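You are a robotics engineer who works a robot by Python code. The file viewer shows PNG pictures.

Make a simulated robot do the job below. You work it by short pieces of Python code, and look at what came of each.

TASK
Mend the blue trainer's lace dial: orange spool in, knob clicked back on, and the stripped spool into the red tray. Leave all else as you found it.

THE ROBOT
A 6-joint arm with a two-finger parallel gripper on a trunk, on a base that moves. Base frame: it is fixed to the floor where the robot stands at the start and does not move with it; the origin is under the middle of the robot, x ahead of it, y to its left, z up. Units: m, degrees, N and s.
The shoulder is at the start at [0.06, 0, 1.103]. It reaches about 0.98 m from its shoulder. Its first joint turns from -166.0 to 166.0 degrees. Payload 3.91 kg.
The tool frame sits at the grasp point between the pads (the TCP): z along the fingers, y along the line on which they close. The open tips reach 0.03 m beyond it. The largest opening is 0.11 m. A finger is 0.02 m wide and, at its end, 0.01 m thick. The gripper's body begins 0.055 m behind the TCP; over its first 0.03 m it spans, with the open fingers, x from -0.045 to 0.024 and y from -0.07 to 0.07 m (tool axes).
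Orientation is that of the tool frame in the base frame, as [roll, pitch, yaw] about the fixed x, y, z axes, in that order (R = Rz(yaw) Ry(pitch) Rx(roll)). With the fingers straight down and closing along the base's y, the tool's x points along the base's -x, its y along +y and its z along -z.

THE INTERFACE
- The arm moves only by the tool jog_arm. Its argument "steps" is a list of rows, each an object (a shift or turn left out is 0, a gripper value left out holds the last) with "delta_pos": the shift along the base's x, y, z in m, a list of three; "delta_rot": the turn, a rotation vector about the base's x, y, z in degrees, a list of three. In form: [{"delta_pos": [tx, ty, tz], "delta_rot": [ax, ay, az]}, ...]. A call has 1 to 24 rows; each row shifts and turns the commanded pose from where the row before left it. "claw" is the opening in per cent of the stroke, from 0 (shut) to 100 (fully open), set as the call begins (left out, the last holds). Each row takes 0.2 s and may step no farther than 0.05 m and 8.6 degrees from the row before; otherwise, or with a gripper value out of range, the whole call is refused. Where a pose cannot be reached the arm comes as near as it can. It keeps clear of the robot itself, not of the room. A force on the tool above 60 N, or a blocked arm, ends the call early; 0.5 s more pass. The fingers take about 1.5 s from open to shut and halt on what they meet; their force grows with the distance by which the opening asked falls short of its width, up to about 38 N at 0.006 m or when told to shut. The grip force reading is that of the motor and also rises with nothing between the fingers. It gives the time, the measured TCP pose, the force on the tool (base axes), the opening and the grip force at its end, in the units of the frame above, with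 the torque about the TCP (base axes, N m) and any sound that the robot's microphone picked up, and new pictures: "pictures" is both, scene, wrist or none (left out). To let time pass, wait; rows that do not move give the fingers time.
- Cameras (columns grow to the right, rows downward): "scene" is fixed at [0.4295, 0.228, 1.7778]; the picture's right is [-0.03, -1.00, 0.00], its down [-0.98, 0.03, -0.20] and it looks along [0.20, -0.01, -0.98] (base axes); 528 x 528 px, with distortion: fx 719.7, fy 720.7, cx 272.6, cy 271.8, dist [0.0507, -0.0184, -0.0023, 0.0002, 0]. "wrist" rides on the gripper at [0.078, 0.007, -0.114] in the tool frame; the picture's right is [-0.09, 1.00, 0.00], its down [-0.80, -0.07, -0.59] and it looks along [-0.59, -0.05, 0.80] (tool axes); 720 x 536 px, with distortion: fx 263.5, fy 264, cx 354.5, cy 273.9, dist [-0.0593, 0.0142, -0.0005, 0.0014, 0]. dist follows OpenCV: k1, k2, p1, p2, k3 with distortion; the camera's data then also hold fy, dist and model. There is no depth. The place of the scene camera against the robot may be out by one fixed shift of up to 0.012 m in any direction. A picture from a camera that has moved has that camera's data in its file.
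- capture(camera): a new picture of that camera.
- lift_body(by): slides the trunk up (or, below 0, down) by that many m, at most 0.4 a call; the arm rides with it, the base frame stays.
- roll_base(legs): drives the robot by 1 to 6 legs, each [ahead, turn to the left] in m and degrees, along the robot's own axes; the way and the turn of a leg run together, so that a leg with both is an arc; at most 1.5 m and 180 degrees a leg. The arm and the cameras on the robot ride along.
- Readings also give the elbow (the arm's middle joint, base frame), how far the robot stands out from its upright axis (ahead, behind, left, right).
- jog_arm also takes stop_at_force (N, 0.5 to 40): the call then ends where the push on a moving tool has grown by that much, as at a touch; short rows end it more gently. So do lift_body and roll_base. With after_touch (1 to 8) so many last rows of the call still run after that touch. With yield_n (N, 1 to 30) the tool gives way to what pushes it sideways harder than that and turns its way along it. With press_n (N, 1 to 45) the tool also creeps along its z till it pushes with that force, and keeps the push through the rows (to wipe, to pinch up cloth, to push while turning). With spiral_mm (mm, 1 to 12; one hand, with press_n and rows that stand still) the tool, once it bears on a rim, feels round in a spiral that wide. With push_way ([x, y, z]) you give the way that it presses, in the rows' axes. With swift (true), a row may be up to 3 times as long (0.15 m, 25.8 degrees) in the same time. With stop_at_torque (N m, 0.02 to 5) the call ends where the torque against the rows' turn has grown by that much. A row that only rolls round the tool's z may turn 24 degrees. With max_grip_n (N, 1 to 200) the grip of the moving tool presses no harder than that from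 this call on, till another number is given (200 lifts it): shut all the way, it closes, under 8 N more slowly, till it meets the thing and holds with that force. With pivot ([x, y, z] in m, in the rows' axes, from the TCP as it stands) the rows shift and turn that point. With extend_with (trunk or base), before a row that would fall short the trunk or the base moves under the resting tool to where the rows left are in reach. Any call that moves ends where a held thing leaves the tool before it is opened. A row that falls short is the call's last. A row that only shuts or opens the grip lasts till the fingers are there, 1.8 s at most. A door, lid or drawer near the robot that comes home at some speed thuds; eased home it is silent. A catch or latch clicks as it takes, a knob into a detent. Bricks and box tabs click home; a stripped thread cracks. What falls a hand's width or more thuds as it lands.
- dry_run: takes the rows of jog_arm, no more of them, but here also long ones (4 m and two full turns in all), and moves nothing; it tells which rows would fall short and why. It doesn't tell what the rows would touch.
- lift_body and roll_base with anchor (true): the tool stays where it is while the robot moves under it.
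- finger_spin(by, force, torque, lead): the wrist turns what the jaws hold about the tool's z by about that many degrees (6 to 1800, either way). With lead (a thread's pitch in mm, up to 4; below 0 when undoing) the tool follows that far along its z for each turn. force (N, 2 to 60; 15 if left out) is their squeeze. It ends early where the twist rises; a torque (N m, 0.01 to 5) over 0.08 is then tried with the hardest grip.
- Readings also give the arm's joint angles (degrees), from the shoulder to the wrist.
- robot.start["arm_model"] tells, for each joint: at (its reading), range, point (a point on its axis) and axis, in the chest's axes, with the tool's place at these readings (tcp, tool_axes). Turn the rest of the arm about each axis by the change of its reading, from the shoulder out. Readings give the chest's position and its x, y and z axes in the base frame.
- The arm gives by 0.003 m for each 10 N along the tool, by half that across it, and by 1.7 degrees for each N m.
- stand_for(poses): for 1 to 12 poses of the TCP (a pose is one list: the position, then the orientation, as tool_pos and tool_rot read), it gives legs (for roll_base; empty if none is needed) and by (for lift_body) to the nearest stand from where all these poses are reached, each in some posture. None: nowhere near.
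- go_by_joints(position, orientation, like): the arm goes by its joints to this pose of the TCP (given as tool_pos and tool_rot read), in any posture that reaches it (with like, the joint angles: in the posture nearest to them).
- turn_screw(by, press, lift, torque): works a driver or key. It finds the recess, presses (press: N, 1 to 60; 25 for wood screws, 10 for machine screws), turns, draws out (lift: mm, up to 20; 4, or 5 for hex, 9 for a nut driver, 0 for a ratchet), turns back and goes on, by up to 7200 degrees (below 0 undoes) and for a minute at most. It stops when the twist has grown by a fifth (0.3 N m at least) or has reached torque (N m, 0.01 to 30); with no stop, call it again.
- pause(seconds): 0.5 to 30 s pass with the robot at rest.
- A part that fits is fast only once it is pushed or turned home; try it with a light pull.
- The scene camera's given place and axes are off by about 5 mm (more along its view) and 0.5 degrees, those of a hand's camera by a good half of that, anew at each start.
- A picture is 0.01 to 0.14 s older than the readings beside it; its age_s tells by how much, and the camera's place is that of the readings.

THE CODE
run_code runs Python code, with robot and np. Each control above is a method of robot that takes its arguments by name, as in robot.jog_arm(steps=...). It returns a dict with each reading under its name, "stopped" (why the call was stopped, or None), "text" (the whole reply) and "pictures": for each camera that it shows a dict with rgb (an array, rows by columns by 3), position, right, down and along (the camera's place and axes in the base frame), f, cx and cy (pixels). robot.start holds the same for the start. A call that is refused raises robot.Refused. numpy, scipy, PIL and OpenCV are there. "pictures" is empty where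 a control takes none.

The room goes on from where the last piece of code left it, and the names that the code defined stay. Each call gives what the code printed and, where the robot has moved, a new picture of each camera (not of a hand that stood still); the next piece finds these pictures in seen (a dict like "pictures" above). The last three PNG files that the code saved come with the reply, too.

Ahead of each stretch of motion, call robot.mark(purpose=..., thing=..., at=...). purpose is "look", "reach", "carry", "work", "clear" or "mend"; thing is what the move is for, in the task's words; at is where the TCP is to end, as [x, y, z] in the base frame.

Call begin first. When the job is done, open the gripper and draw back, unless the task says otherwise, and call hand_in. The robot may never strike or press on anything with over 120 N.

Request:
begin()

```text
The code runs in /workdir/runs/start0.
time_s: 0.0
tool_pos: [0.4512, -0.2015, 1.1862]
tool_rot: [180.0, 0.1, -180.0]
force: [-0.5, -0.5, -0.3]
moment: [0.01, 0.0, -0.04]
grip_width: 0.1102
grip_force: 0.0
joint angles: [27.2, 6.4, 0.0, 105.9, 0.0, 67.7, -27.2]
elbow: [0.1331, -0.0388, 1.4951]
trunk travel left (down, up): [-0.528, 0.082]
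robot x, y, heading: [0.0009, -0.0014, 0.1]
stands out: [0.504, 0.26, 0.263, 0.271]
chest position: [-0.0, 0.0004, 1.1039]
chest axes: [[1.0, 0.0, -0.0001], [0.0, 1.0, 0.0], [0.0001, 0.0, 1.0]]
at 0 s; pictures: scene, wrist
```

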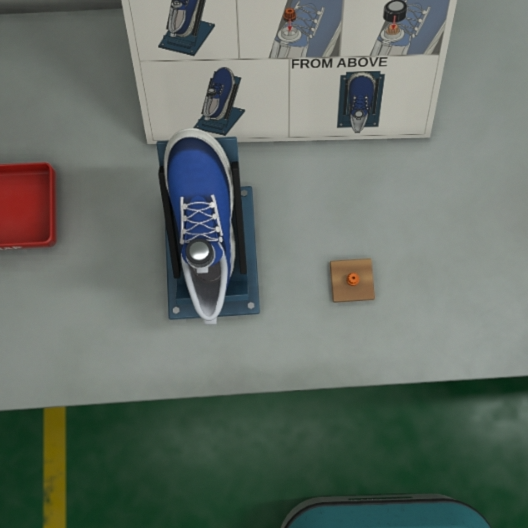

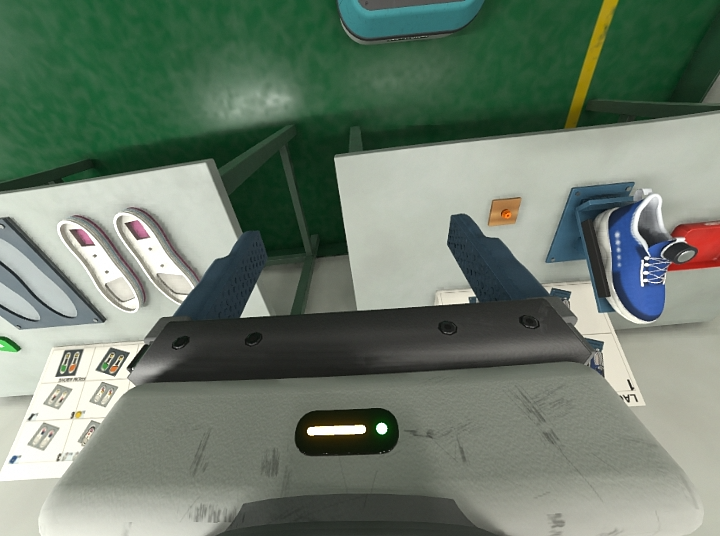

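```python
from PIL import Image
import cv2
s=robot.start
print(s.keys())
print(s['text'])
print(s['arm_model'])
for k,p in s['pictures'].items():
    print(k,{a:b for a,b in p.items() if a!='rgb'})
def crop(p,box,sc,name):
    im=Image.fromarray(p['rgb'] if isinstance(p,dict) else p).crop(box)
    im=im.resize((int(im.width*sc),int(im.height*sc)),Image.LANCZOS); im.save(name)
crop(s['pictures']['scene'],(110,0,470,160),4,'a.png')
crop(s['pictures']['scene'],(140,120,400,340),4.5,'b.png')
crop(s['pictures']['wrist'],(470,150,720,420),4,'c.png')
```

```text
dict_keys(['stopped', 'text', 'time_s', 'tool_pos', 'tool_rot', 'force', 'moment', 'grip_width', 'grip_force', 'joint angles', 'elbow', 'trunk travel left (down, up)', 'robot x, y, heading', 'stands out', 'chest position', 'chest axes', 'pictures', 'arm_model'])
time_s: 0.0
tool_pos: [0.4512, -0.2015, 1.1862]
tool_rot: [180.0, 0.1, -180.0]
force: [-0.5, -0.5, -0.3]
moment: [0.01, 0.0, -0.04]
grip_width: 0.1102
grip_force: 0.0
joint angles: [27.2, 6.4, 0.0, 105.9, 0.0, 67.7, -27.2]
elbow: [0.1331, -0.0388, 1.4951]
trunk travel left (down, up): [-0.528, 0.082]
robot x, y, heading: [0.0009, -0.0014, 0.1]
stands out: [0.504, 0.26, 0.263, 0.271]
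chest position: [-0.0, 0.0004, 1.1039]
chest axes: [[1.0, 0.0, -0.0001], [0.0, 1.0, 0.0], [0.0001, 0.0, 1.0]]
{'at': [27.22, 6.44, 0.0, 105.88, -0.01, 67.68, -27.21], 'range': [[-164.0, 164.0], [-84.0, 118.0], [0.0, 0.0], [2.0, 147.0], [-164.0, 164.0], [-115.0, 115.0], [-172.0, 172.0]], 'point': [[0.0599, 0.0, -0.1598], [0.0599, 0.0, 0.0002], [0.0719, -0.0062, 0.1194], [0.1332, -0.0377, 0.3934], [0.2434, -0.0944, 0.3834], [0.4504, -0.2008, 0.2879], [0.4504, -0.2008, 0.2179]], 'axis': [[0.0001, 0.0, -1.0], [0.4574, 0.8893, 0.0], [0.0, 0.0, 0.0], [0.4574, 0.8893, 0.0], [0.8227, -0.4231, -0.3797], [0.4573, 0.8893, 0.0], [0.0, -0.0001, -1.0]], 'slides': [False, False, False, False, False, False, False], 'tcp': [0.4504, -0.2008, 0.0829], 'tool_axes': [[-1.0, 0.0, 0.0], [0.0, 1.0, -0.0001], [0.0, -0.0001, -1.0]]}
scene {'position': array([0.4295, 0.228 , 1.7778]), 'right': array([-0.0318, -0.9995,  0.    ]), 'down': array([-0.9795,  0.0312, -0.1992]), 'along': array([ 0.1991, -0.0063, -0.98  ]), 'f': 719.7, 'cx': 272.6, 'cy': 271.8, 'fy': 720.7, 'dist': array([ 0.0507, -0.0184, -0.0023,  0.0002,  0.    ]), 'model': 'radial', 'age_s': 0.028}
wrist {'position': array([ 0.3733, -0.1924,  1.3002]), 'right': array([0.0895, 0.996 , 0.0015]), 'down': array([ 0.8008, -0.0729,  0.5946]), 'along': array([ 0.5923, -0.052 , -0.8041]), 'f': 263.5, 'cx': 354.5, 'cy': 273.9, 'fy': 264.0, 'dist': array([-0.0593,  0.0142, -0.0005,  0.0014,  0.    ]), 'model': 'radial', 'age_s': 0.05}
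at 0 s; pictures: a.png, b.png, c.png
```

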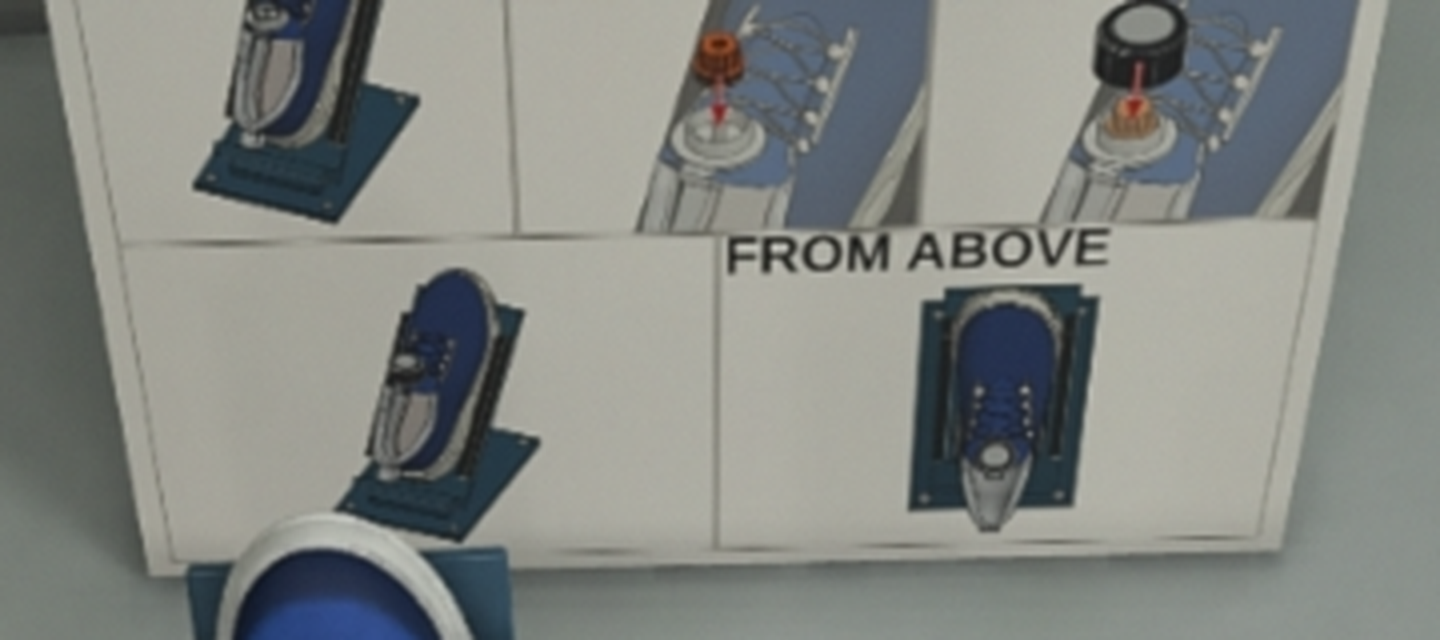

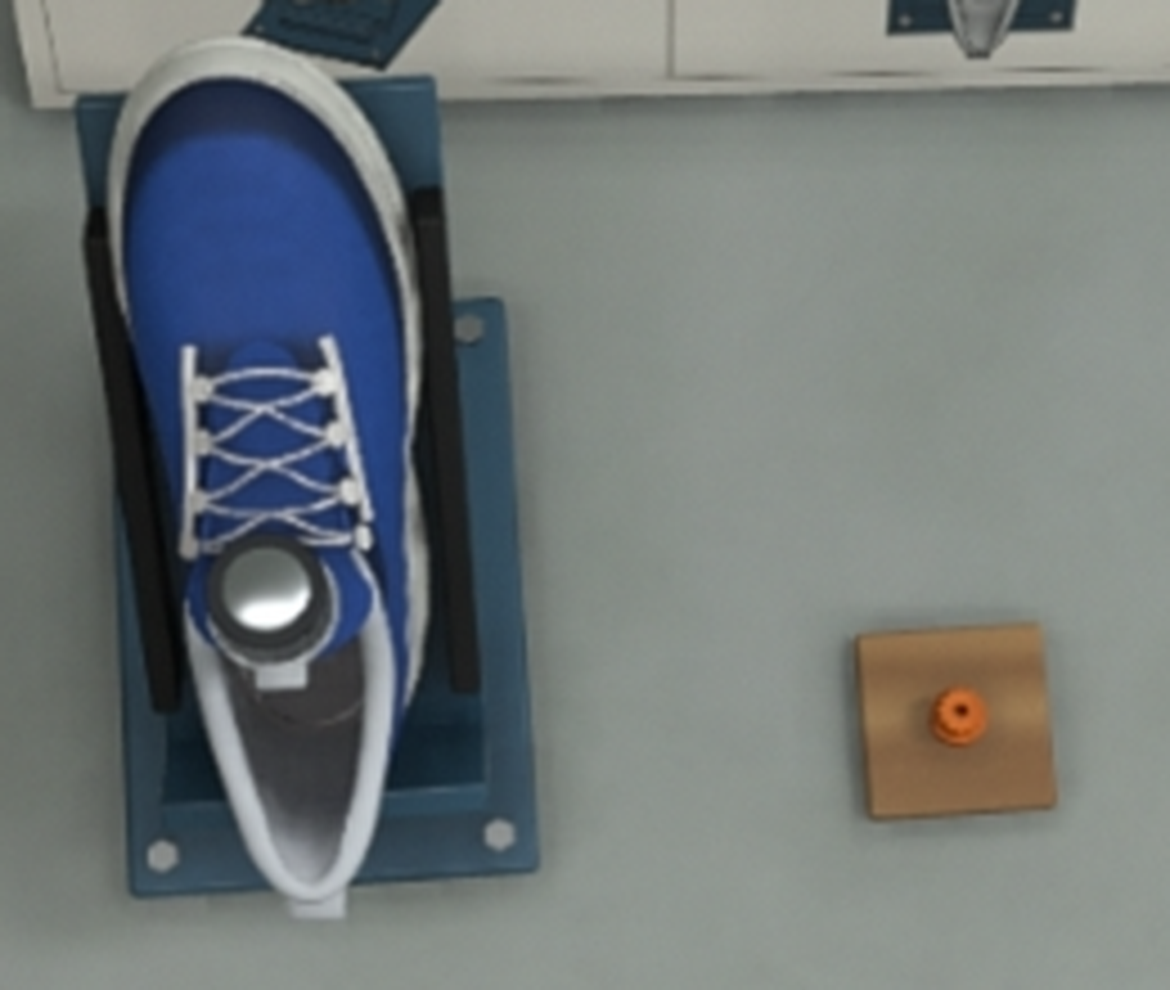

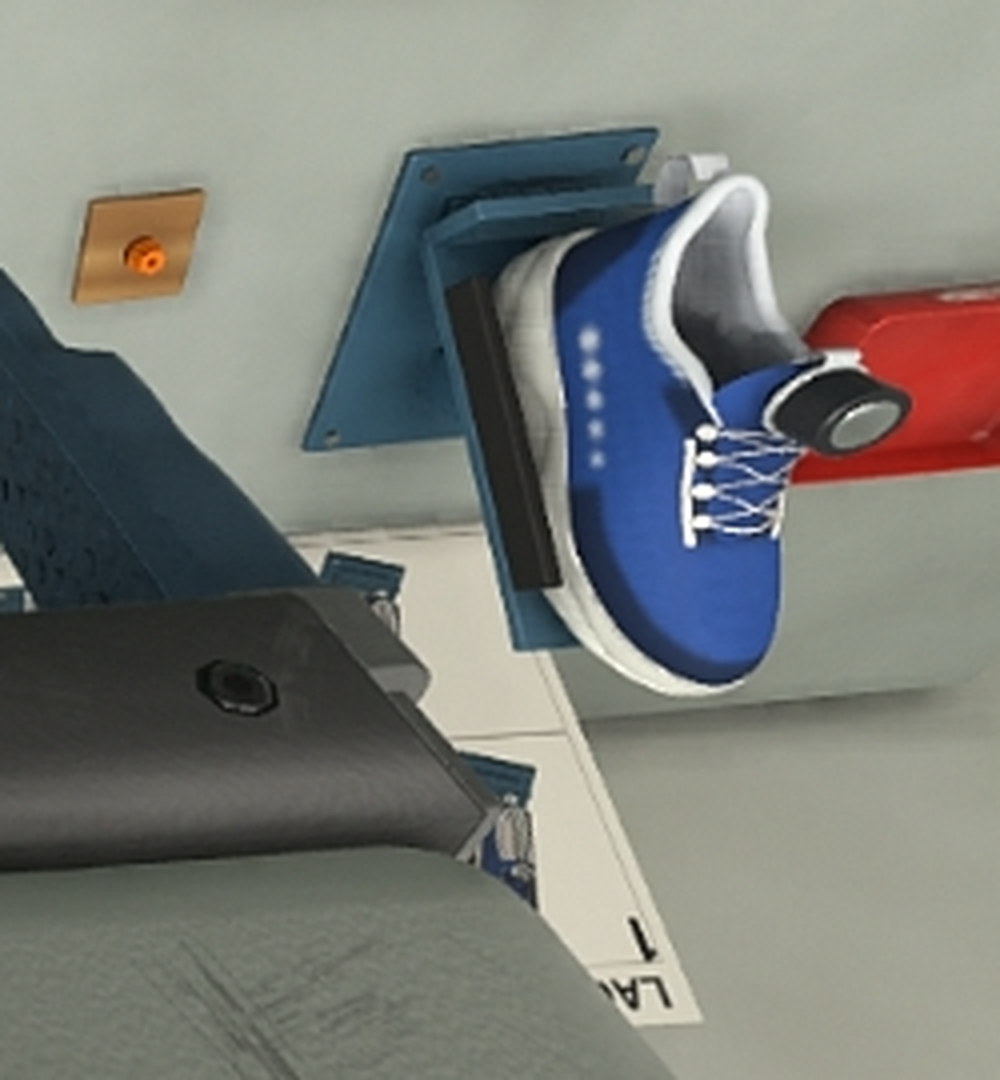

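```python
from scipy.spatial.transform import Rotation as Rot
def K(p): return np.array([[p['f'],0,p['cx']],[0,p.get('fy',p['f']),p['cy']],[0,0,1.]])
def Rc(p): return np.array([p['right'],p['down'],p['along']]).T
def ray(p,uv):
    n=cv2.undistortPointsIter(np.array([[uv]],float),K(p),np.array(p['dist'],float),None,None,(3,100,1e-9))[0,0]
    d=Rc(p)@np.array([n[0],n[1],1]); return np.array(p['position']),d/np.linalg.norm(d)
def proj(p,X):
    X=np.atleast_2d(X).astype(float); Xc=(X-p['position'])@Rc(p)
    return cv2.projectPoints(Xc,np.zeros(3),np.zeros(3),K(p),np.array(p['dist'],float))[0][:,0]
def tri(*obs):
    A=np.zeros((3,3));b=np.zeros(3);rs=[]
    for p,uv in obs:
        o,d=ray(p,uv);M=np.eye(3)-np.outer(d,d);A+=M;b+=M@o;rs.append((o,M))
    X=np.linalg.solve(A,b);return X.round(4),[round(float(np.linalg.norm(M@(X-o))),4) for o,M in rs]
def onz(p,uv,z):
    o,d=ray(p,uv);return (o+d*(z-o[2])/d[2]).round(4)
S0=s['pictures']['scene'];W0=s['pictures']['wrist']
fb=lambda x,y:(140+x/4.5-.5,120+y/4.5-.5)
fc=lambda x,y:(470+x/4-.5,150+y/4-.5)
for n,a,b in [('knob',(265,588),(866,425)),('spool',(961,710),(152,262)),('blk near right',(1056,804),(90,198)),('blk near left',(871,819),(204,188)),('blk far right',(1041,623),(73,303)),('blk far left',(857,636),(182,293)),('plate nr',(540,868),(408,151)),('plate nl',(131,895),(659,128)),('plate fr',(502,297),(303,449)),('bolt nr',(499,834),(430,175)),('bolt nl',(162,856),(632,155)),('bolt fr',(468,328),(331,438)),('ramp top r',(435,76),(514,650)),('eye r1',(326,381),(704,522)),('eye r4',(363,537),(706,433)),('heeltab',(320,915),(708,155))]:
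    print(n,tri((S0,fb(*a)),(W0,fc(*b))))
```

```text
knob (array([0.6246, 0.3062, 0.971 ]), [0.0033, 0.0033])
spool (array([0.6213, 0.1085, 0.7917]), [0.003, 0.003])
blk near right (array([0.5932, 0.0783, 0.771 ]), [0.0019, 0.0019])
blk near left (array([0.5905, 0.1367, 0.7735]), [0.0026, 0.0026])
blk far right (array([0.6513, 0.0797, 0.7749]), [0.0026, 0.0026])
blk far left (array([0.6486, 0.1384, 0.7773]), [0.0027, 0.0027])
plate nr (array([0.5788, 0.2411, 0.7717]), [0.0027, 0.0027])
plate nl (array([0.5748, 0.3688, 0.7736]), [0.0034, 0.0034])
plate fr (array([0.7657, 0.2478, 0.7717]), [0.0026, 0.0026])
bolt nr (array([0.5897, 0.2533, 0.7775]), [0.0034, 0.0034])
bolt nl (array([0.5866, 0.3585, 0.7768]), [0.0038, 0.0038])
bolt fr (array([0.7545, 0.2587, 0.7768]), [0.0032, 0.0032])
ramp top r (array([0.7739, 0.2606, 0.9397]), [0.0031, 0.0031])
eye r1 (array([0.6836, 0.2909, 0.9554]), [0.0031, 0.0031])
eye r4 (array([0.6451, 0.2827, 0.9414]), [0.0036, 0.0036])
heeltab (array([0.5544, 0.3027, 0.8624]), [0.003, 0.003])
at 0 s; pictures: none, as the robot has not moved
```

```python
fa=lambda x,y:(110+x/4-.5,y/4-.5)
print('card mid-left line',tri((S0,fa(122,243)),(W0,fc(568,731))))
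for uv in [fa(147,576),fa(1283,549)]: print(onz(S0,uv,0.768))
A=onz(S0,fa(147,576),0.768);B=onz(S0,fa(1283,549),0.768);C=tri((S0,fa(122,243)),(W0,fc(568,731)))[0]
n=np.cross(B-A,C-A);n/=np.linalg.norm(n);print(n)
o,d=ray(W0,fc(703,1022));print('top left',o+d*((A-o)@n)/(d@n))
print('tray',[onz(S0,uv,0.80) for uv in [(53,163),(55,246),(0,165),(0,249)]])
crop(W0,(0,330,160,490),6,'a.png')
caps=[robot.capture(camera='scene')['pictures']['scene'] for i in range(6)]
Savg=dict(caps[0]);Savg['rgb']=np.mean([c['rgb'] for c in caps],0).astype(np.uint8)
crop(Savg,(170,220,230,280),16,'b.png')
crop(Savg,(0,140,130,270),7,'c.png')
```

```text
card mid-left line (array([0.9024, 0.3875, 0.8932]), [0.0027, 0.0027])
[0.8338 0.4022 0.768 ]
[ 0.8307 -0.0183  0.768 ]
[-0.87664555  0.00646279  0.48109335]
top left [0.98021326 0.38896762 1.03497116]
tray [array([0.7953, 0.5287, 0.8   ]), array([0.6741, 0.5229, 0.8   ]), array([0.7942, 0.603 , 0.8   ]), array([0.672 , 0.5983, 0.8   ])]
at 0 s; pictures: a.png, b.png, c.png
```

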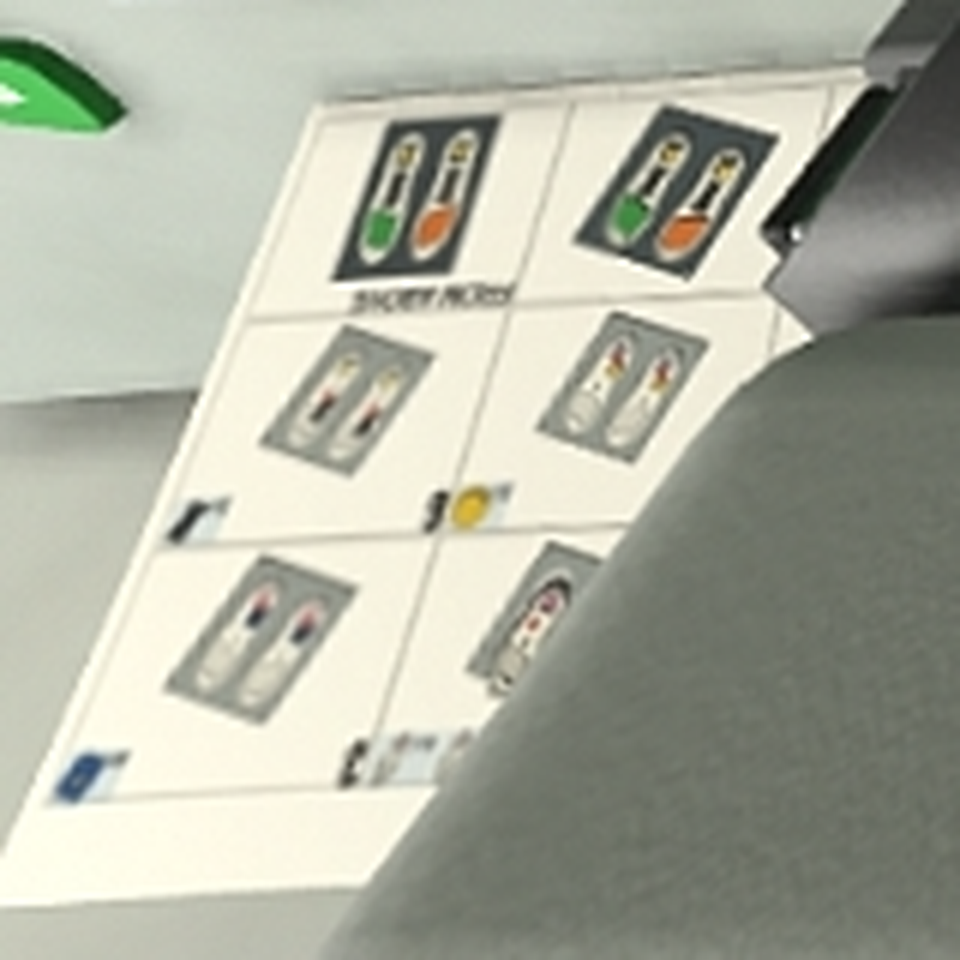

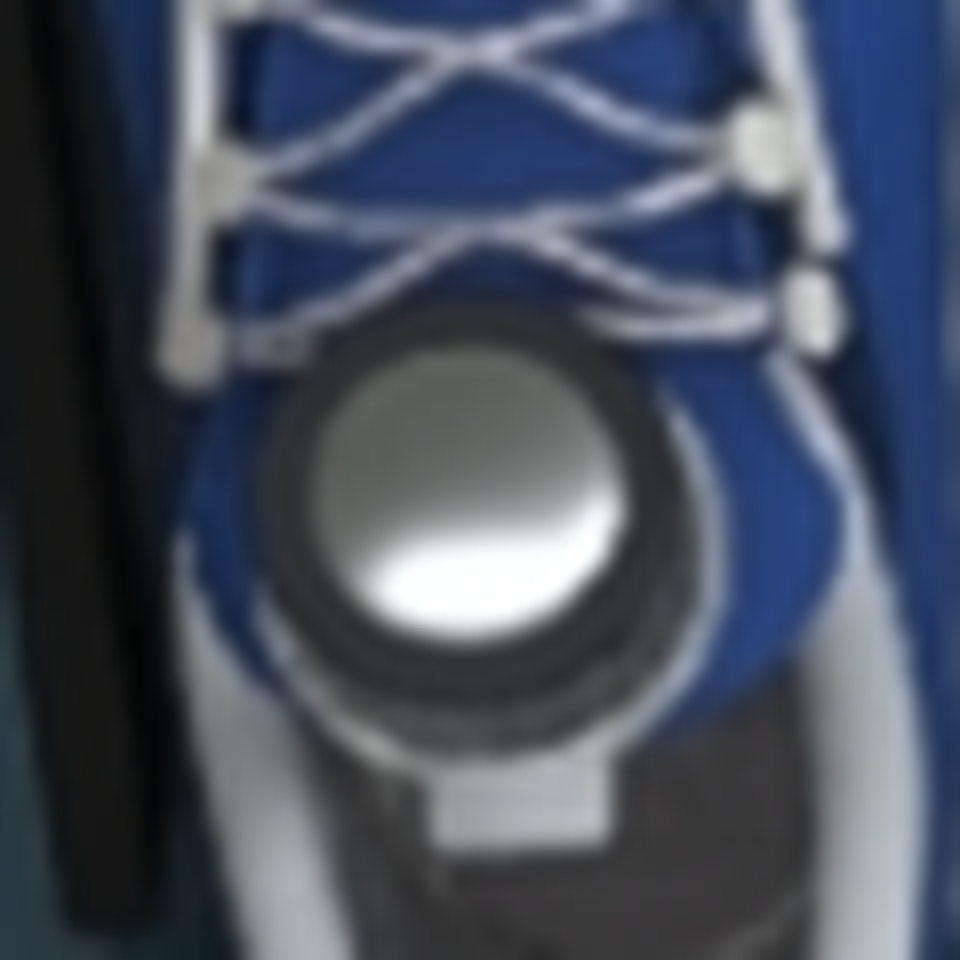

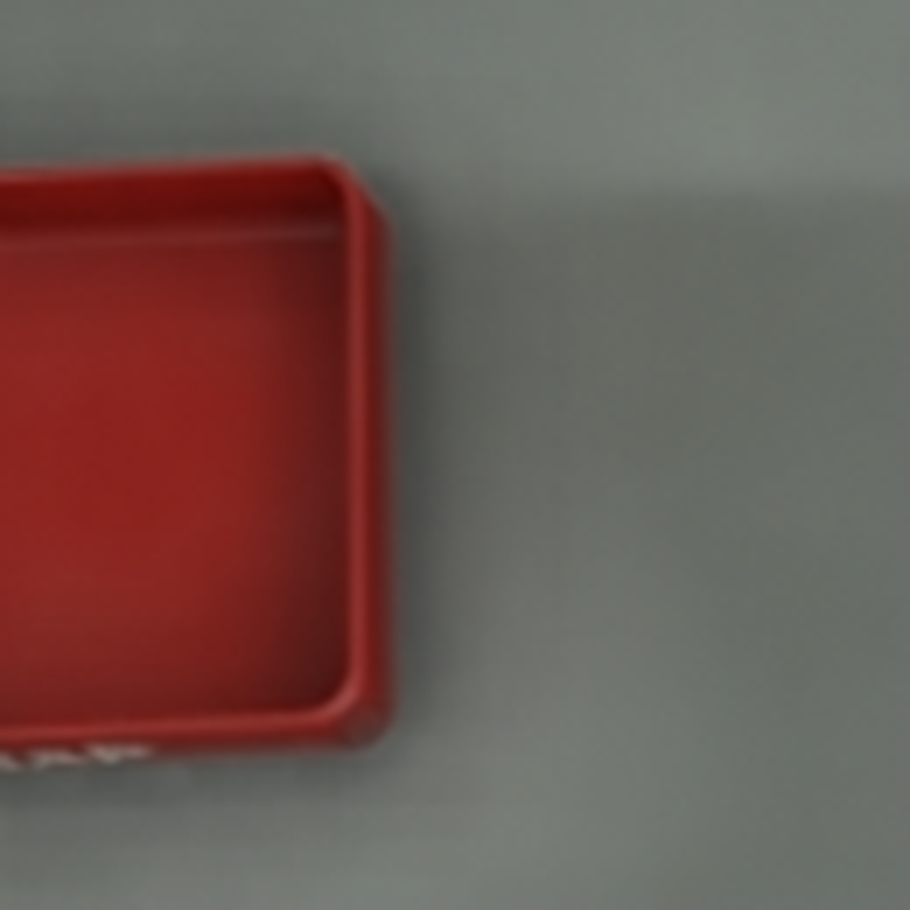

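```python
print('table edge',[onz(S0,uv,0.765) for uv in [(0,410),(270,394),(527,377)]])
print('base front',[onz(S0,uv,0.3) for uv in [(330,498),(430,495)]])
poses=[[0.625,0.306,0.99,180,0,180],[0.625,0.306,1.08,180,0,180],[0.621,0.108,0.81,180,0,180],[0.72,0.585,0.805,180,0,180],[0.72,0.585,0.95,180,0,180],[0.6,0.45,0.80,180,0,180]]
r=robot.stand_for(poses=poses);print(r['text'])
r=robot.dry_run(steps=[{'delta_pos':[0.174,0.5075,-0.1]},{'delta_pos':[0,0,-0.1]},{'delta_pos':[0.09,0.27,0]},{'delta_pos':[0,0,-0.18]}]);print(r['text'])
```

```text
table edge [array([0.4536, 0.6016, 0.765 ]), array([0.4626, 0.2306, 0.765 ]), array([ 0.4752, -0.1261,  0.765 ])]
base front [array([0.2736, 0.1203, 0.3   ]), array([ 0.2737, -0.0757,  0.3   ])]
legs: [[0.0, 33.7], [0.2704, 0.0], [0.0, -33.7]]
by: 0.0
would fall short: row 3, 4 (row 3: the arm is stretched; short by 0.123 m and 0.0 degrees; no clear posture reaches the last pose from here; it does with the base 0.3 m ahead and 0.0 to the left; with extend_with the robot looks for a place from which the rows are in reach)
at 0 s; pictures: scene, wrist
```

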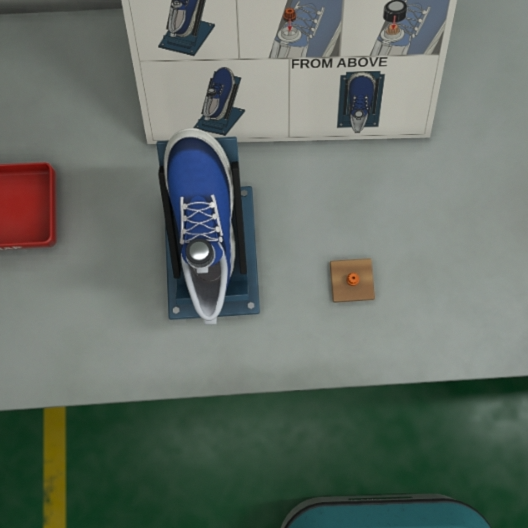

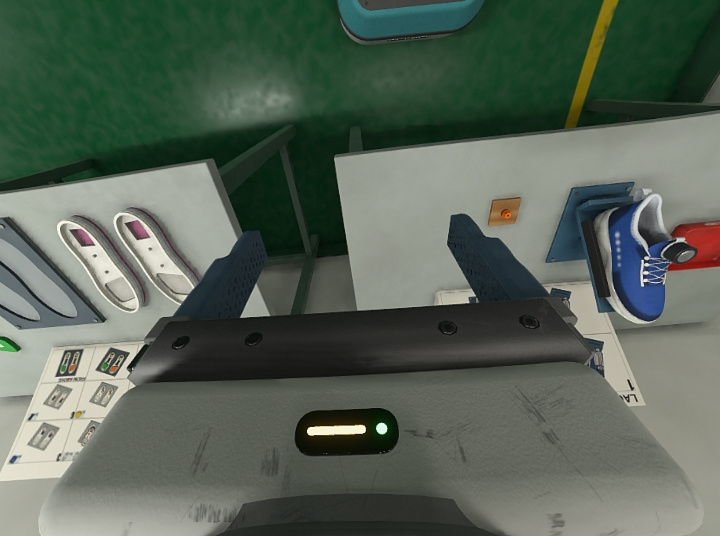

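```python
robot.mark(purpose='reach',thing='knob of the lace dial',at=[0.585,0.30,1.186])
r=robot.roll_base(legs=[[0.02,45],[0.155,0]]);print(r['text'])
```

```text
time_s: 4.2
tool_pos: [0.5942, 0.2888, 1.1862]
tool_rot: [179.9, 0.0, -135.1]
force: [0.0, -0.7, -0.3]
moment: [0.04, -0.01, -0.01]
grip_width: 0.1102
grip_force: 0.1
joint angles: [27.3, 6.4, 0.0, 105.9, 0.0, 67.7, -27.3]
elbow: [0.2541, 0.1817, 1.4967]
trunk travel left (down, up): [-0.528, 0.082]
robot x, y, heading: [0.1344, 0.1143, 45.1]
stands out: [0.503, 0.26, 0.263, 0.271]
chest position: [0.1342, 0.1102, 1.1038]
chest axes: [[0.7071, 0.7071, 0.0003], [-0.7071, 0.7071, 0.0], [-0.0002, -0.0002, 1.0]]
at 4 s; pictures: scene, wrist
```

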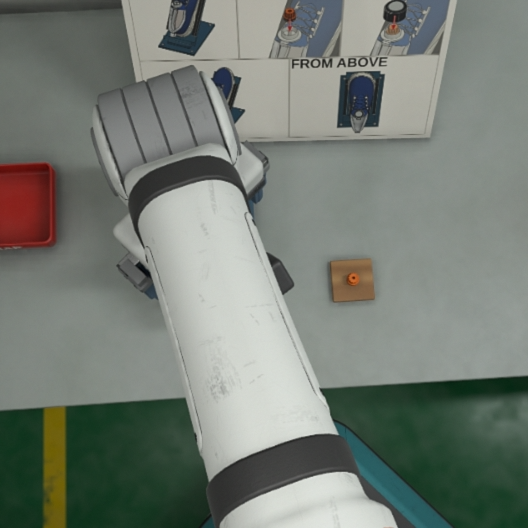

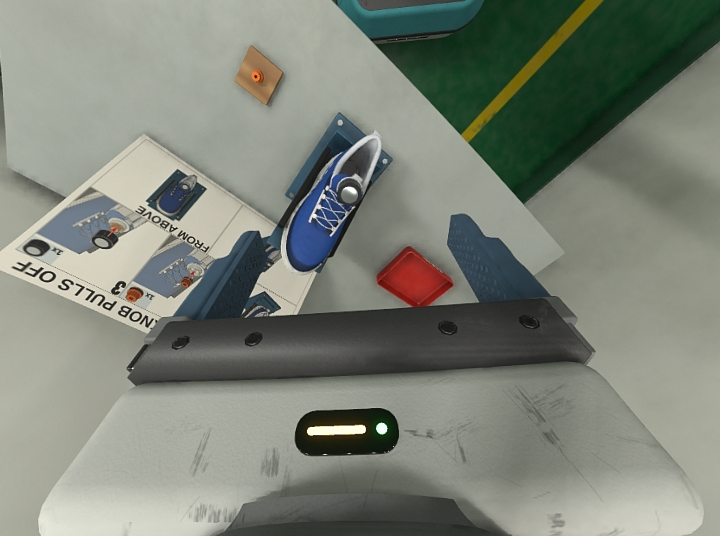

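```python
def cap(n=5,cam='wrist'):
    cs=[robot.capture(camera=cam)['pictures'][cam] for i in range(n)]
    p=dict(cs[-1]);p['rgb']=np.mean([c['rgb'] for c in cs],0).round().astype(np.uint8);return p
W1=cap()
print({a:b for a,b in W1.items() if a!='rgb'})
Image.fromarray(W1['rgb']).crop((0,120,330,340)).resize((1320,880),Image.LANCZOS).rotate(200,expand=True,resample=Image.BICUBIC).save('a.png')
crop(W1,(270,100,470,320),5,'b.png')
crop(W1,(225,35,295,115),12,'c.png')
print(proj(W1,[[0.6246,0.3062,0.971],[0.6213,0.1085,0.7917]]))
```

```text
{'position': array([0.5343, 0.2392, 1.3004]), 'right': array([-0.6408,  0.7677,  0.0015]), 'down': array([0.6178, 0.5147, 0.5944]), 'along': array([ 0.4555,  0.3819, -0.8041]), 'f': 263.5, 'cx': 354.5, 'cy': 273.9, 'fy': 264.0, 'dist': array([-0.0593,  0.0142, -0.0005,  0.0014,  0.    ]), 'model': 'radial', 'age_s': 0.023}
[[349.06749417 190.34529174]
 [255.08111805  72.60741489]]
at 4 s; pictures: a.png, b.png, c.png
```

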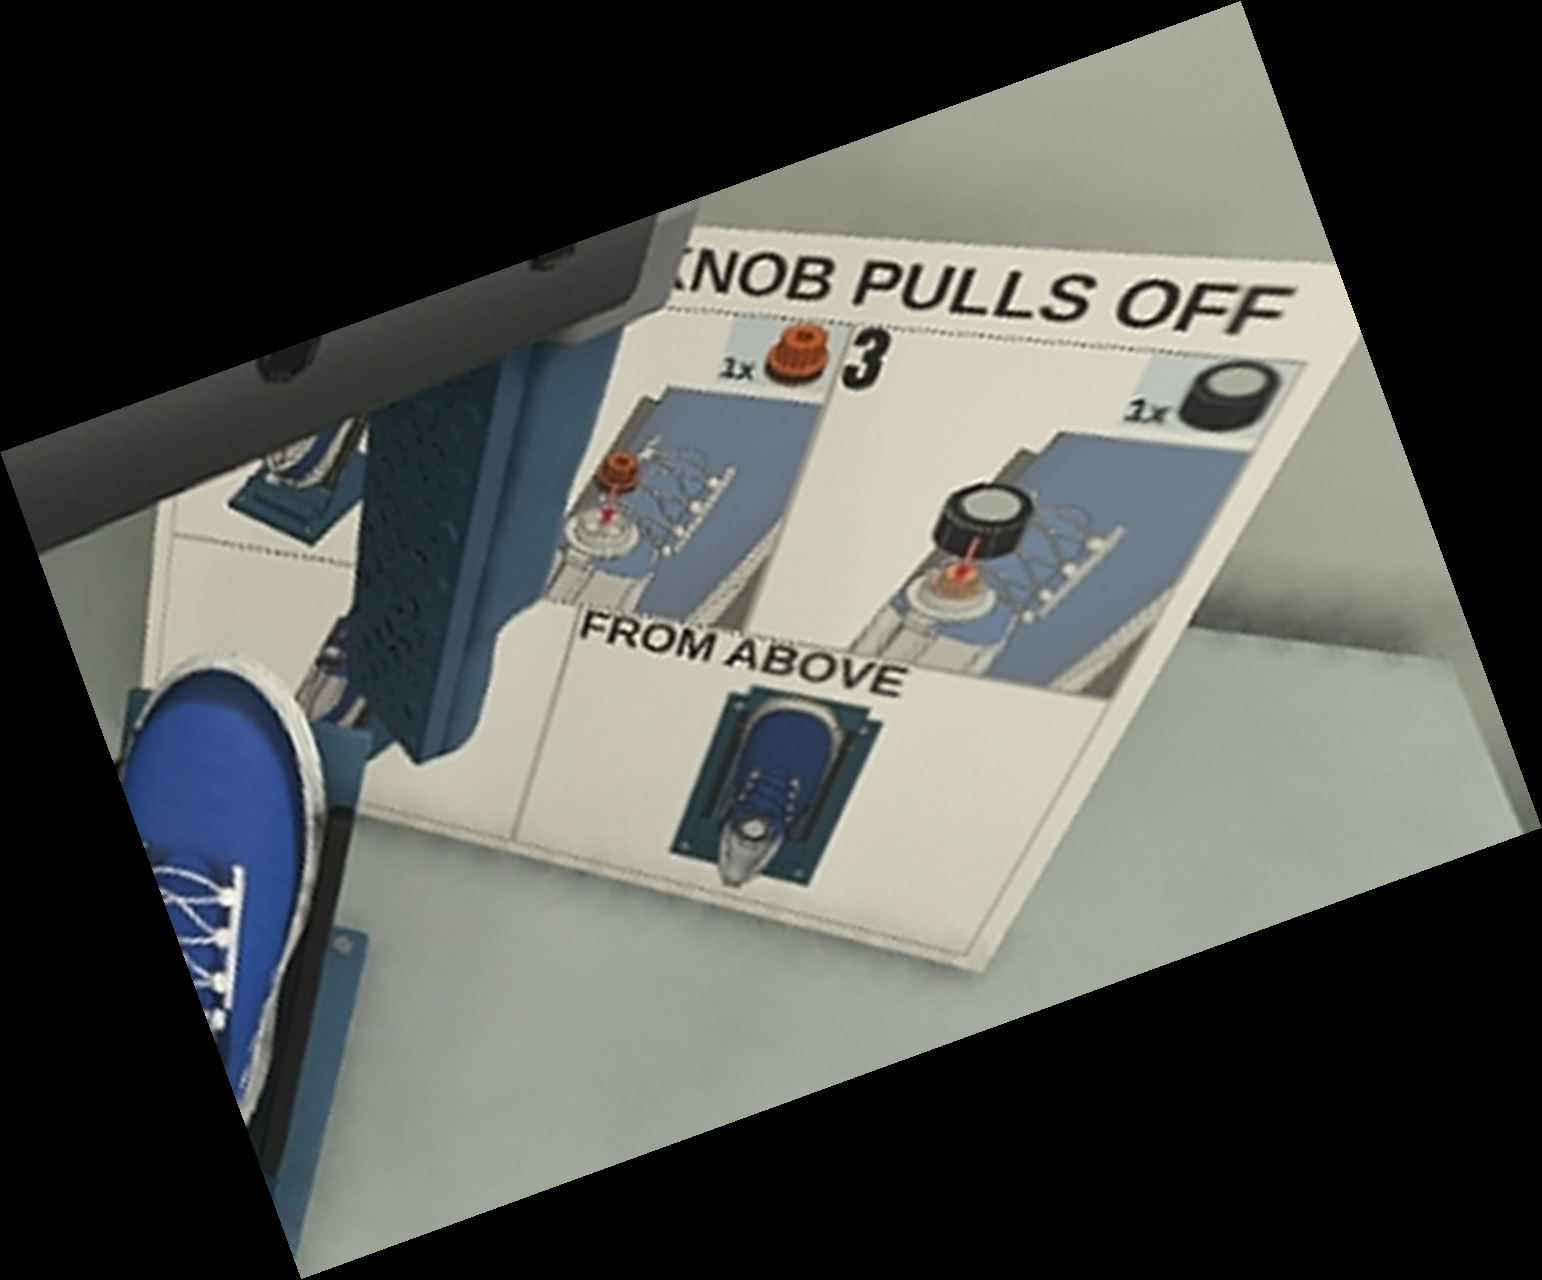

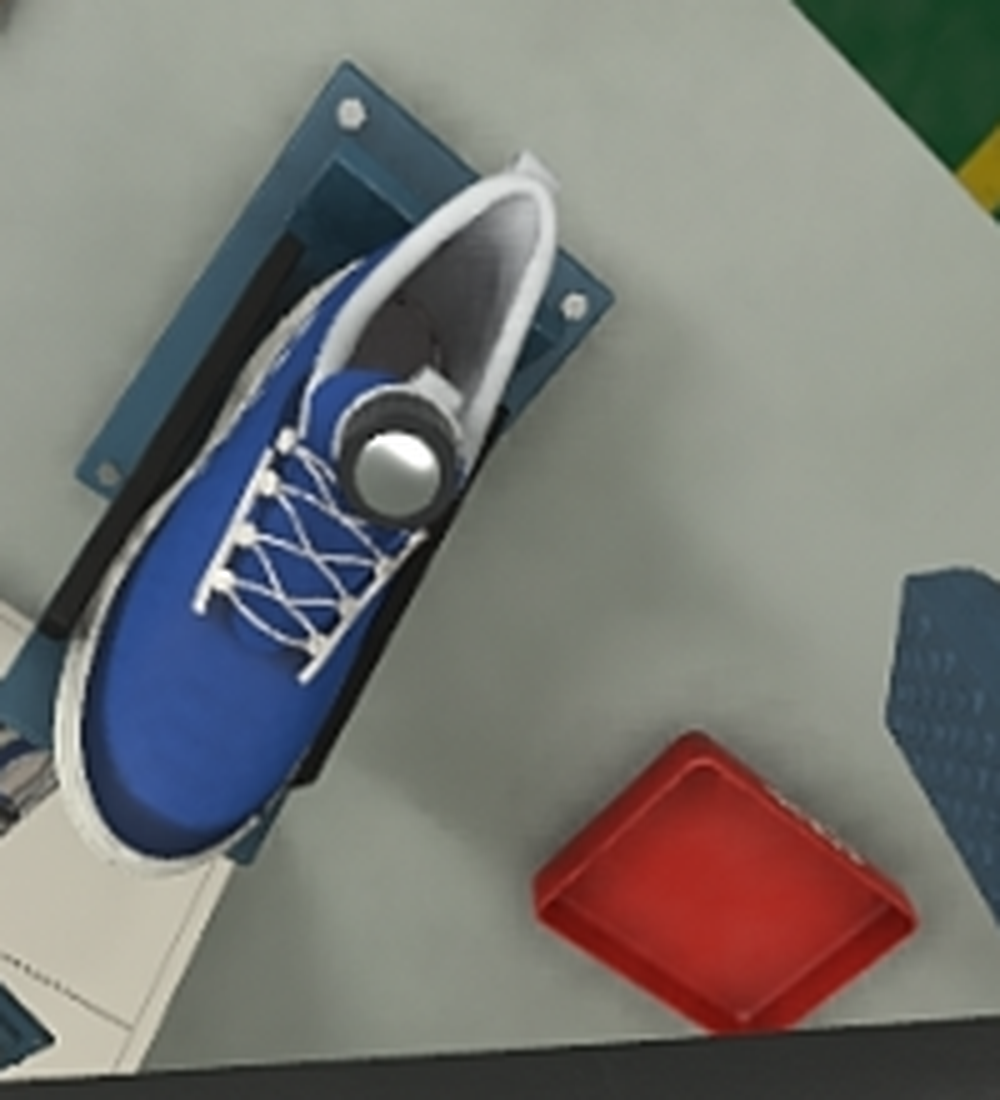

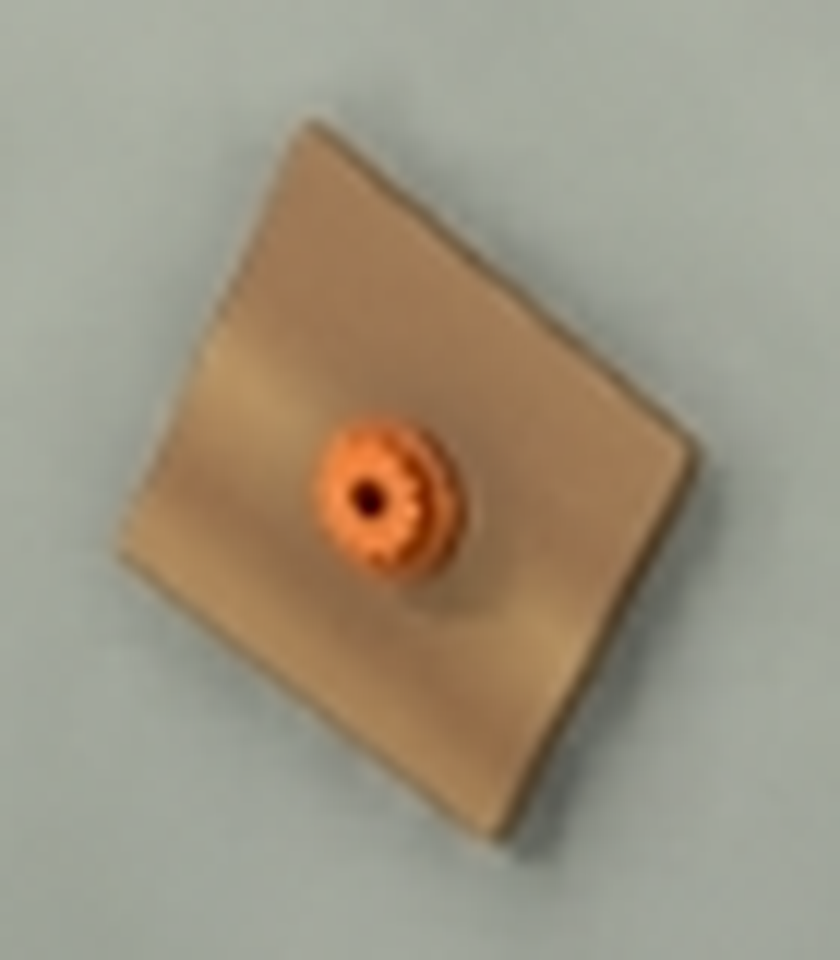

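```python
last=r
LOG=[]
def pose(r=None):
    r=r or last
    return np.array(r['tool_pos']),Rot.from_euler('xyz',r['tool_rot'],degrees=True)
def brief(r):
    keep=[l for l in r['text'].split('\n') if not l.startswith(('elbow','trunk travel','robot x','stands out','chest'))]
    print(' | '.join(keep))
def jog(steps,**kw):
    global last
    last=robot.jog_arm(steps=steps,**kw);LOG.append(last);brief(last);return last
def rows(pts,rot=None,vmax=0.04,wmax=7.5,nmin=2,round_r=0.03):
    p0,R0=pose();P=[p0]+[np.array(p,float) for p in pts]
    # round the corners
    Q=[P[0]]
    for i in range(1,len(P)-1):
        a=P[i-1]-P[i];b=P[i+1]-P[i];la,lb=np.linalg.norm(a),np.linalg.norm(b)
        A=P[i]+a/la*min(round_r,la/2);B=P[i]+b/lb*min(round_r,lb/2)
        for t in np.linspace(0,1,12):Q.append((1-t)**2*A+2*t*(1-t)*P[i]+t*t*B)
    Q.append(P[-1]);Q=np.array(Q)
    L=np.r_[0,np.cumsum(np.linalg.norm(np.diff(Q,axis=0),axis=1)+1e-12)]
    rv=np.zeros(3) if rot is None else (Rot.from_euler('xyz',rot,degrees=True)*R0.inv()).as_rotvec(degrees=True)
    for n in range(nmin,25):
        w=np.minimum(1,np.minimum(np.arange(1,n+1),np.arange(n,0,-1))/3.0);w=w/w.sum()
        if w.max()*L[-1]<=vmax and w.max()*np.linalg.norm(rv)<=wmax:break
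    u=np.r_[0,np.cumsum(w)]*L[-1]
    X=np.array([np.interp(u,L,Q[:,k]) for k in range(3)]).T
    return [{'delta_pos':[float(v) for v in d],'delta_rot':[float(v) for v in rv*wi]} for d,wi in zip(np.diff(X,axis=0),w)]
fb1=lambda x,y:(270+x/5-.5,100+y/5-.5)
print('knob',tri((S0,(170+468/16-.5,220+494/16-.5)),(W0,fc(866,425)),(W1,fb1(397,473))))
print('tray',[onz(W1,fb1(*uv),0.80) for uv in [(703,755),(535,912),(917,922)]])
pl=[onz(S0,fb(*uv),0.775) for uv in [(499,834),(162,856),(468,328)]];print(pl,np.degrees(np.arctan2(*(pl[2]-pl[0])[[1,0]])))
DOWN=[180,0,-178]
robot.mark(purpose='reach',thing='knob of the lace dial',at=[0.627,0.308,1.03])
jog(rows([[0.627,0.308,1.03]],DOWN),claw=50)
W2=cap()
crop(W2,(250,170,470,330),6,'a.png')
```

```text
knob (array([0.6261, 0.3075, 0.9705]), [0.0047, 0.0025, 0.0029])
tray [array([0.6892, 0.5304, 0.8   ]), array([0.8022, 0.5331, 0.8   ]), array([0.687 , 0.6815, 0.8   ])]
[array([0.5868, 0.2543, 0.775 ]), array([0.5832, 0.3597, 0.775 ]), array([0.752 , 0.2601, 0.775 ])] 2.0107692517038713
time_s: 6.2 | tool_pos: [0.6271, 0.3066, 1.029] | tool_rot: [-179.7, -0.1, -178.1] | force: [-0.5, -0.3, 1.2] | moment: [0.01, 0.01, 0.0] | grip_width: 0.0554 | grip_force: 0.1 | joint angles: [26.2, 21.5, 0.0, 112.0, -0.4, 46.6, 17.1] | joints allow a turn about the tool's z of: [150.0, -190.0]
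at 6 s; pictures: scene, wrist, a.png
```

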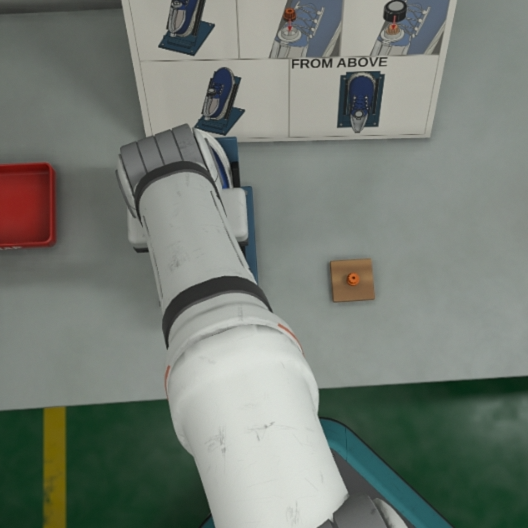

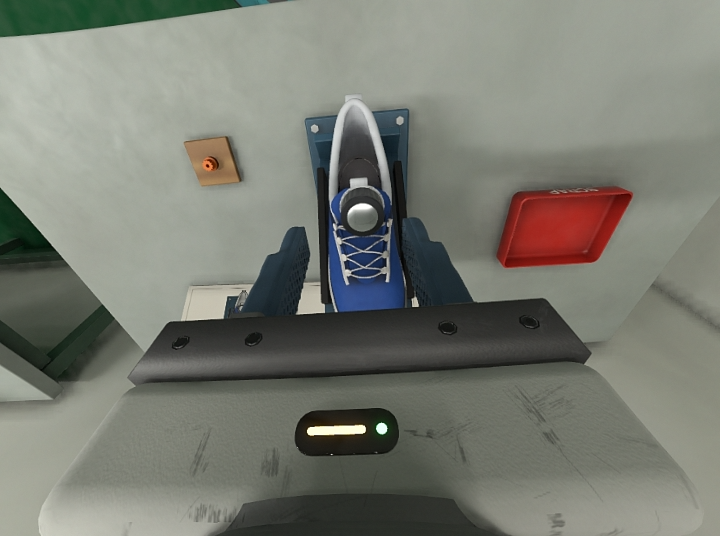

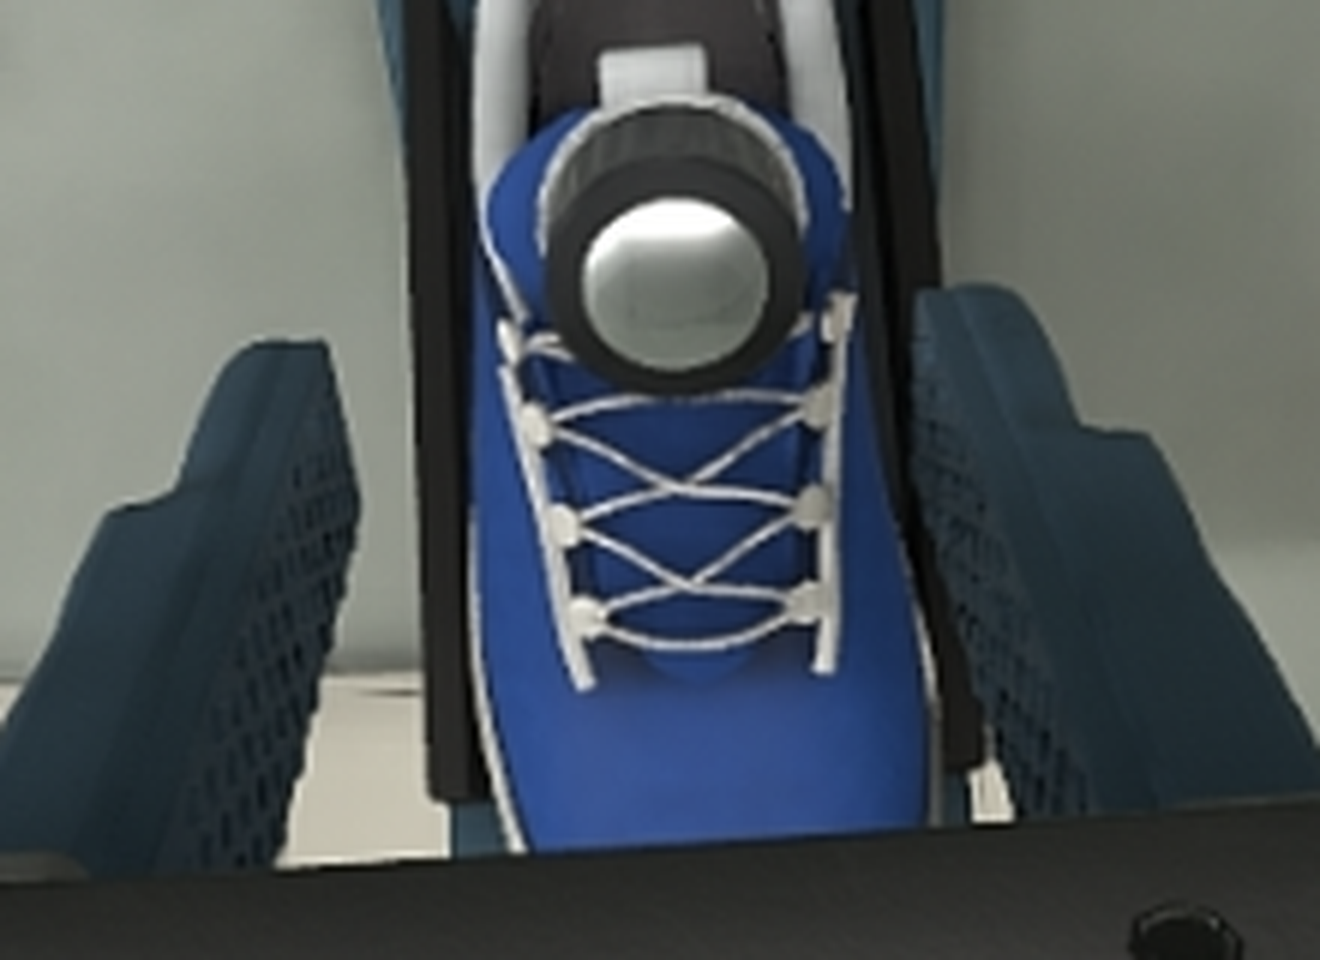

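```python
W1['tool']=pose(r);W2['tool']=pose();W0['tool']=pose(s)
_cap=cap
def cap(n=5,cam='wrist'):
    p=_cap(n,cam);p['tool']=pose();p['w']=last['grip_width'];return p
def grid(p,box,sc,name,marks=None,step=10):
    im=np.array(Image.fromarray(p['rgb']).crop(box).resize(((box[2]-box[0])*sc,(box[3]-box[1])*sc),Image.BICUBIC))
    if marks is not None:
        for u,v in marks: cv2.circle(im,(int(round((u+.5-box[0])*sc)),int(round((v+.5-box[1])*sc))),2,(255,255,0),-1)
    Image.fromarray(im).save(name)
p,R=pose()
tips=[p+R.apply([x,y*0.0554/2,z]) for x in(-0.01,0,0.01) for y in(-1,1) for z in (0.03,0.0)]
g=dict(W2);g['rgb']=(255*(W2['rgb']/255.)**0.6).astype(np.uint8)
grid(g,(270,170,450,300),8,'a.png',proj(W2,tips))
grid(W2,(170,90,420,200),6,'b.png')
g=dict(W1);g['rgb']=(255*(W1['rgb']/255.)**0.6).astype(np.uint8)
p,R=W1['tool']
tips=[p+R.apply([x,y*0.1102/2,z]) for x in(-0.01,0,0.01) for y in(-1,1) for z in (0.03,0.0)]
grid(g,(220,195,510,300),5,'c.png',proj(W1,tips))
```

```text
at 6 s; pictures: a.png, b.png, c.png
```

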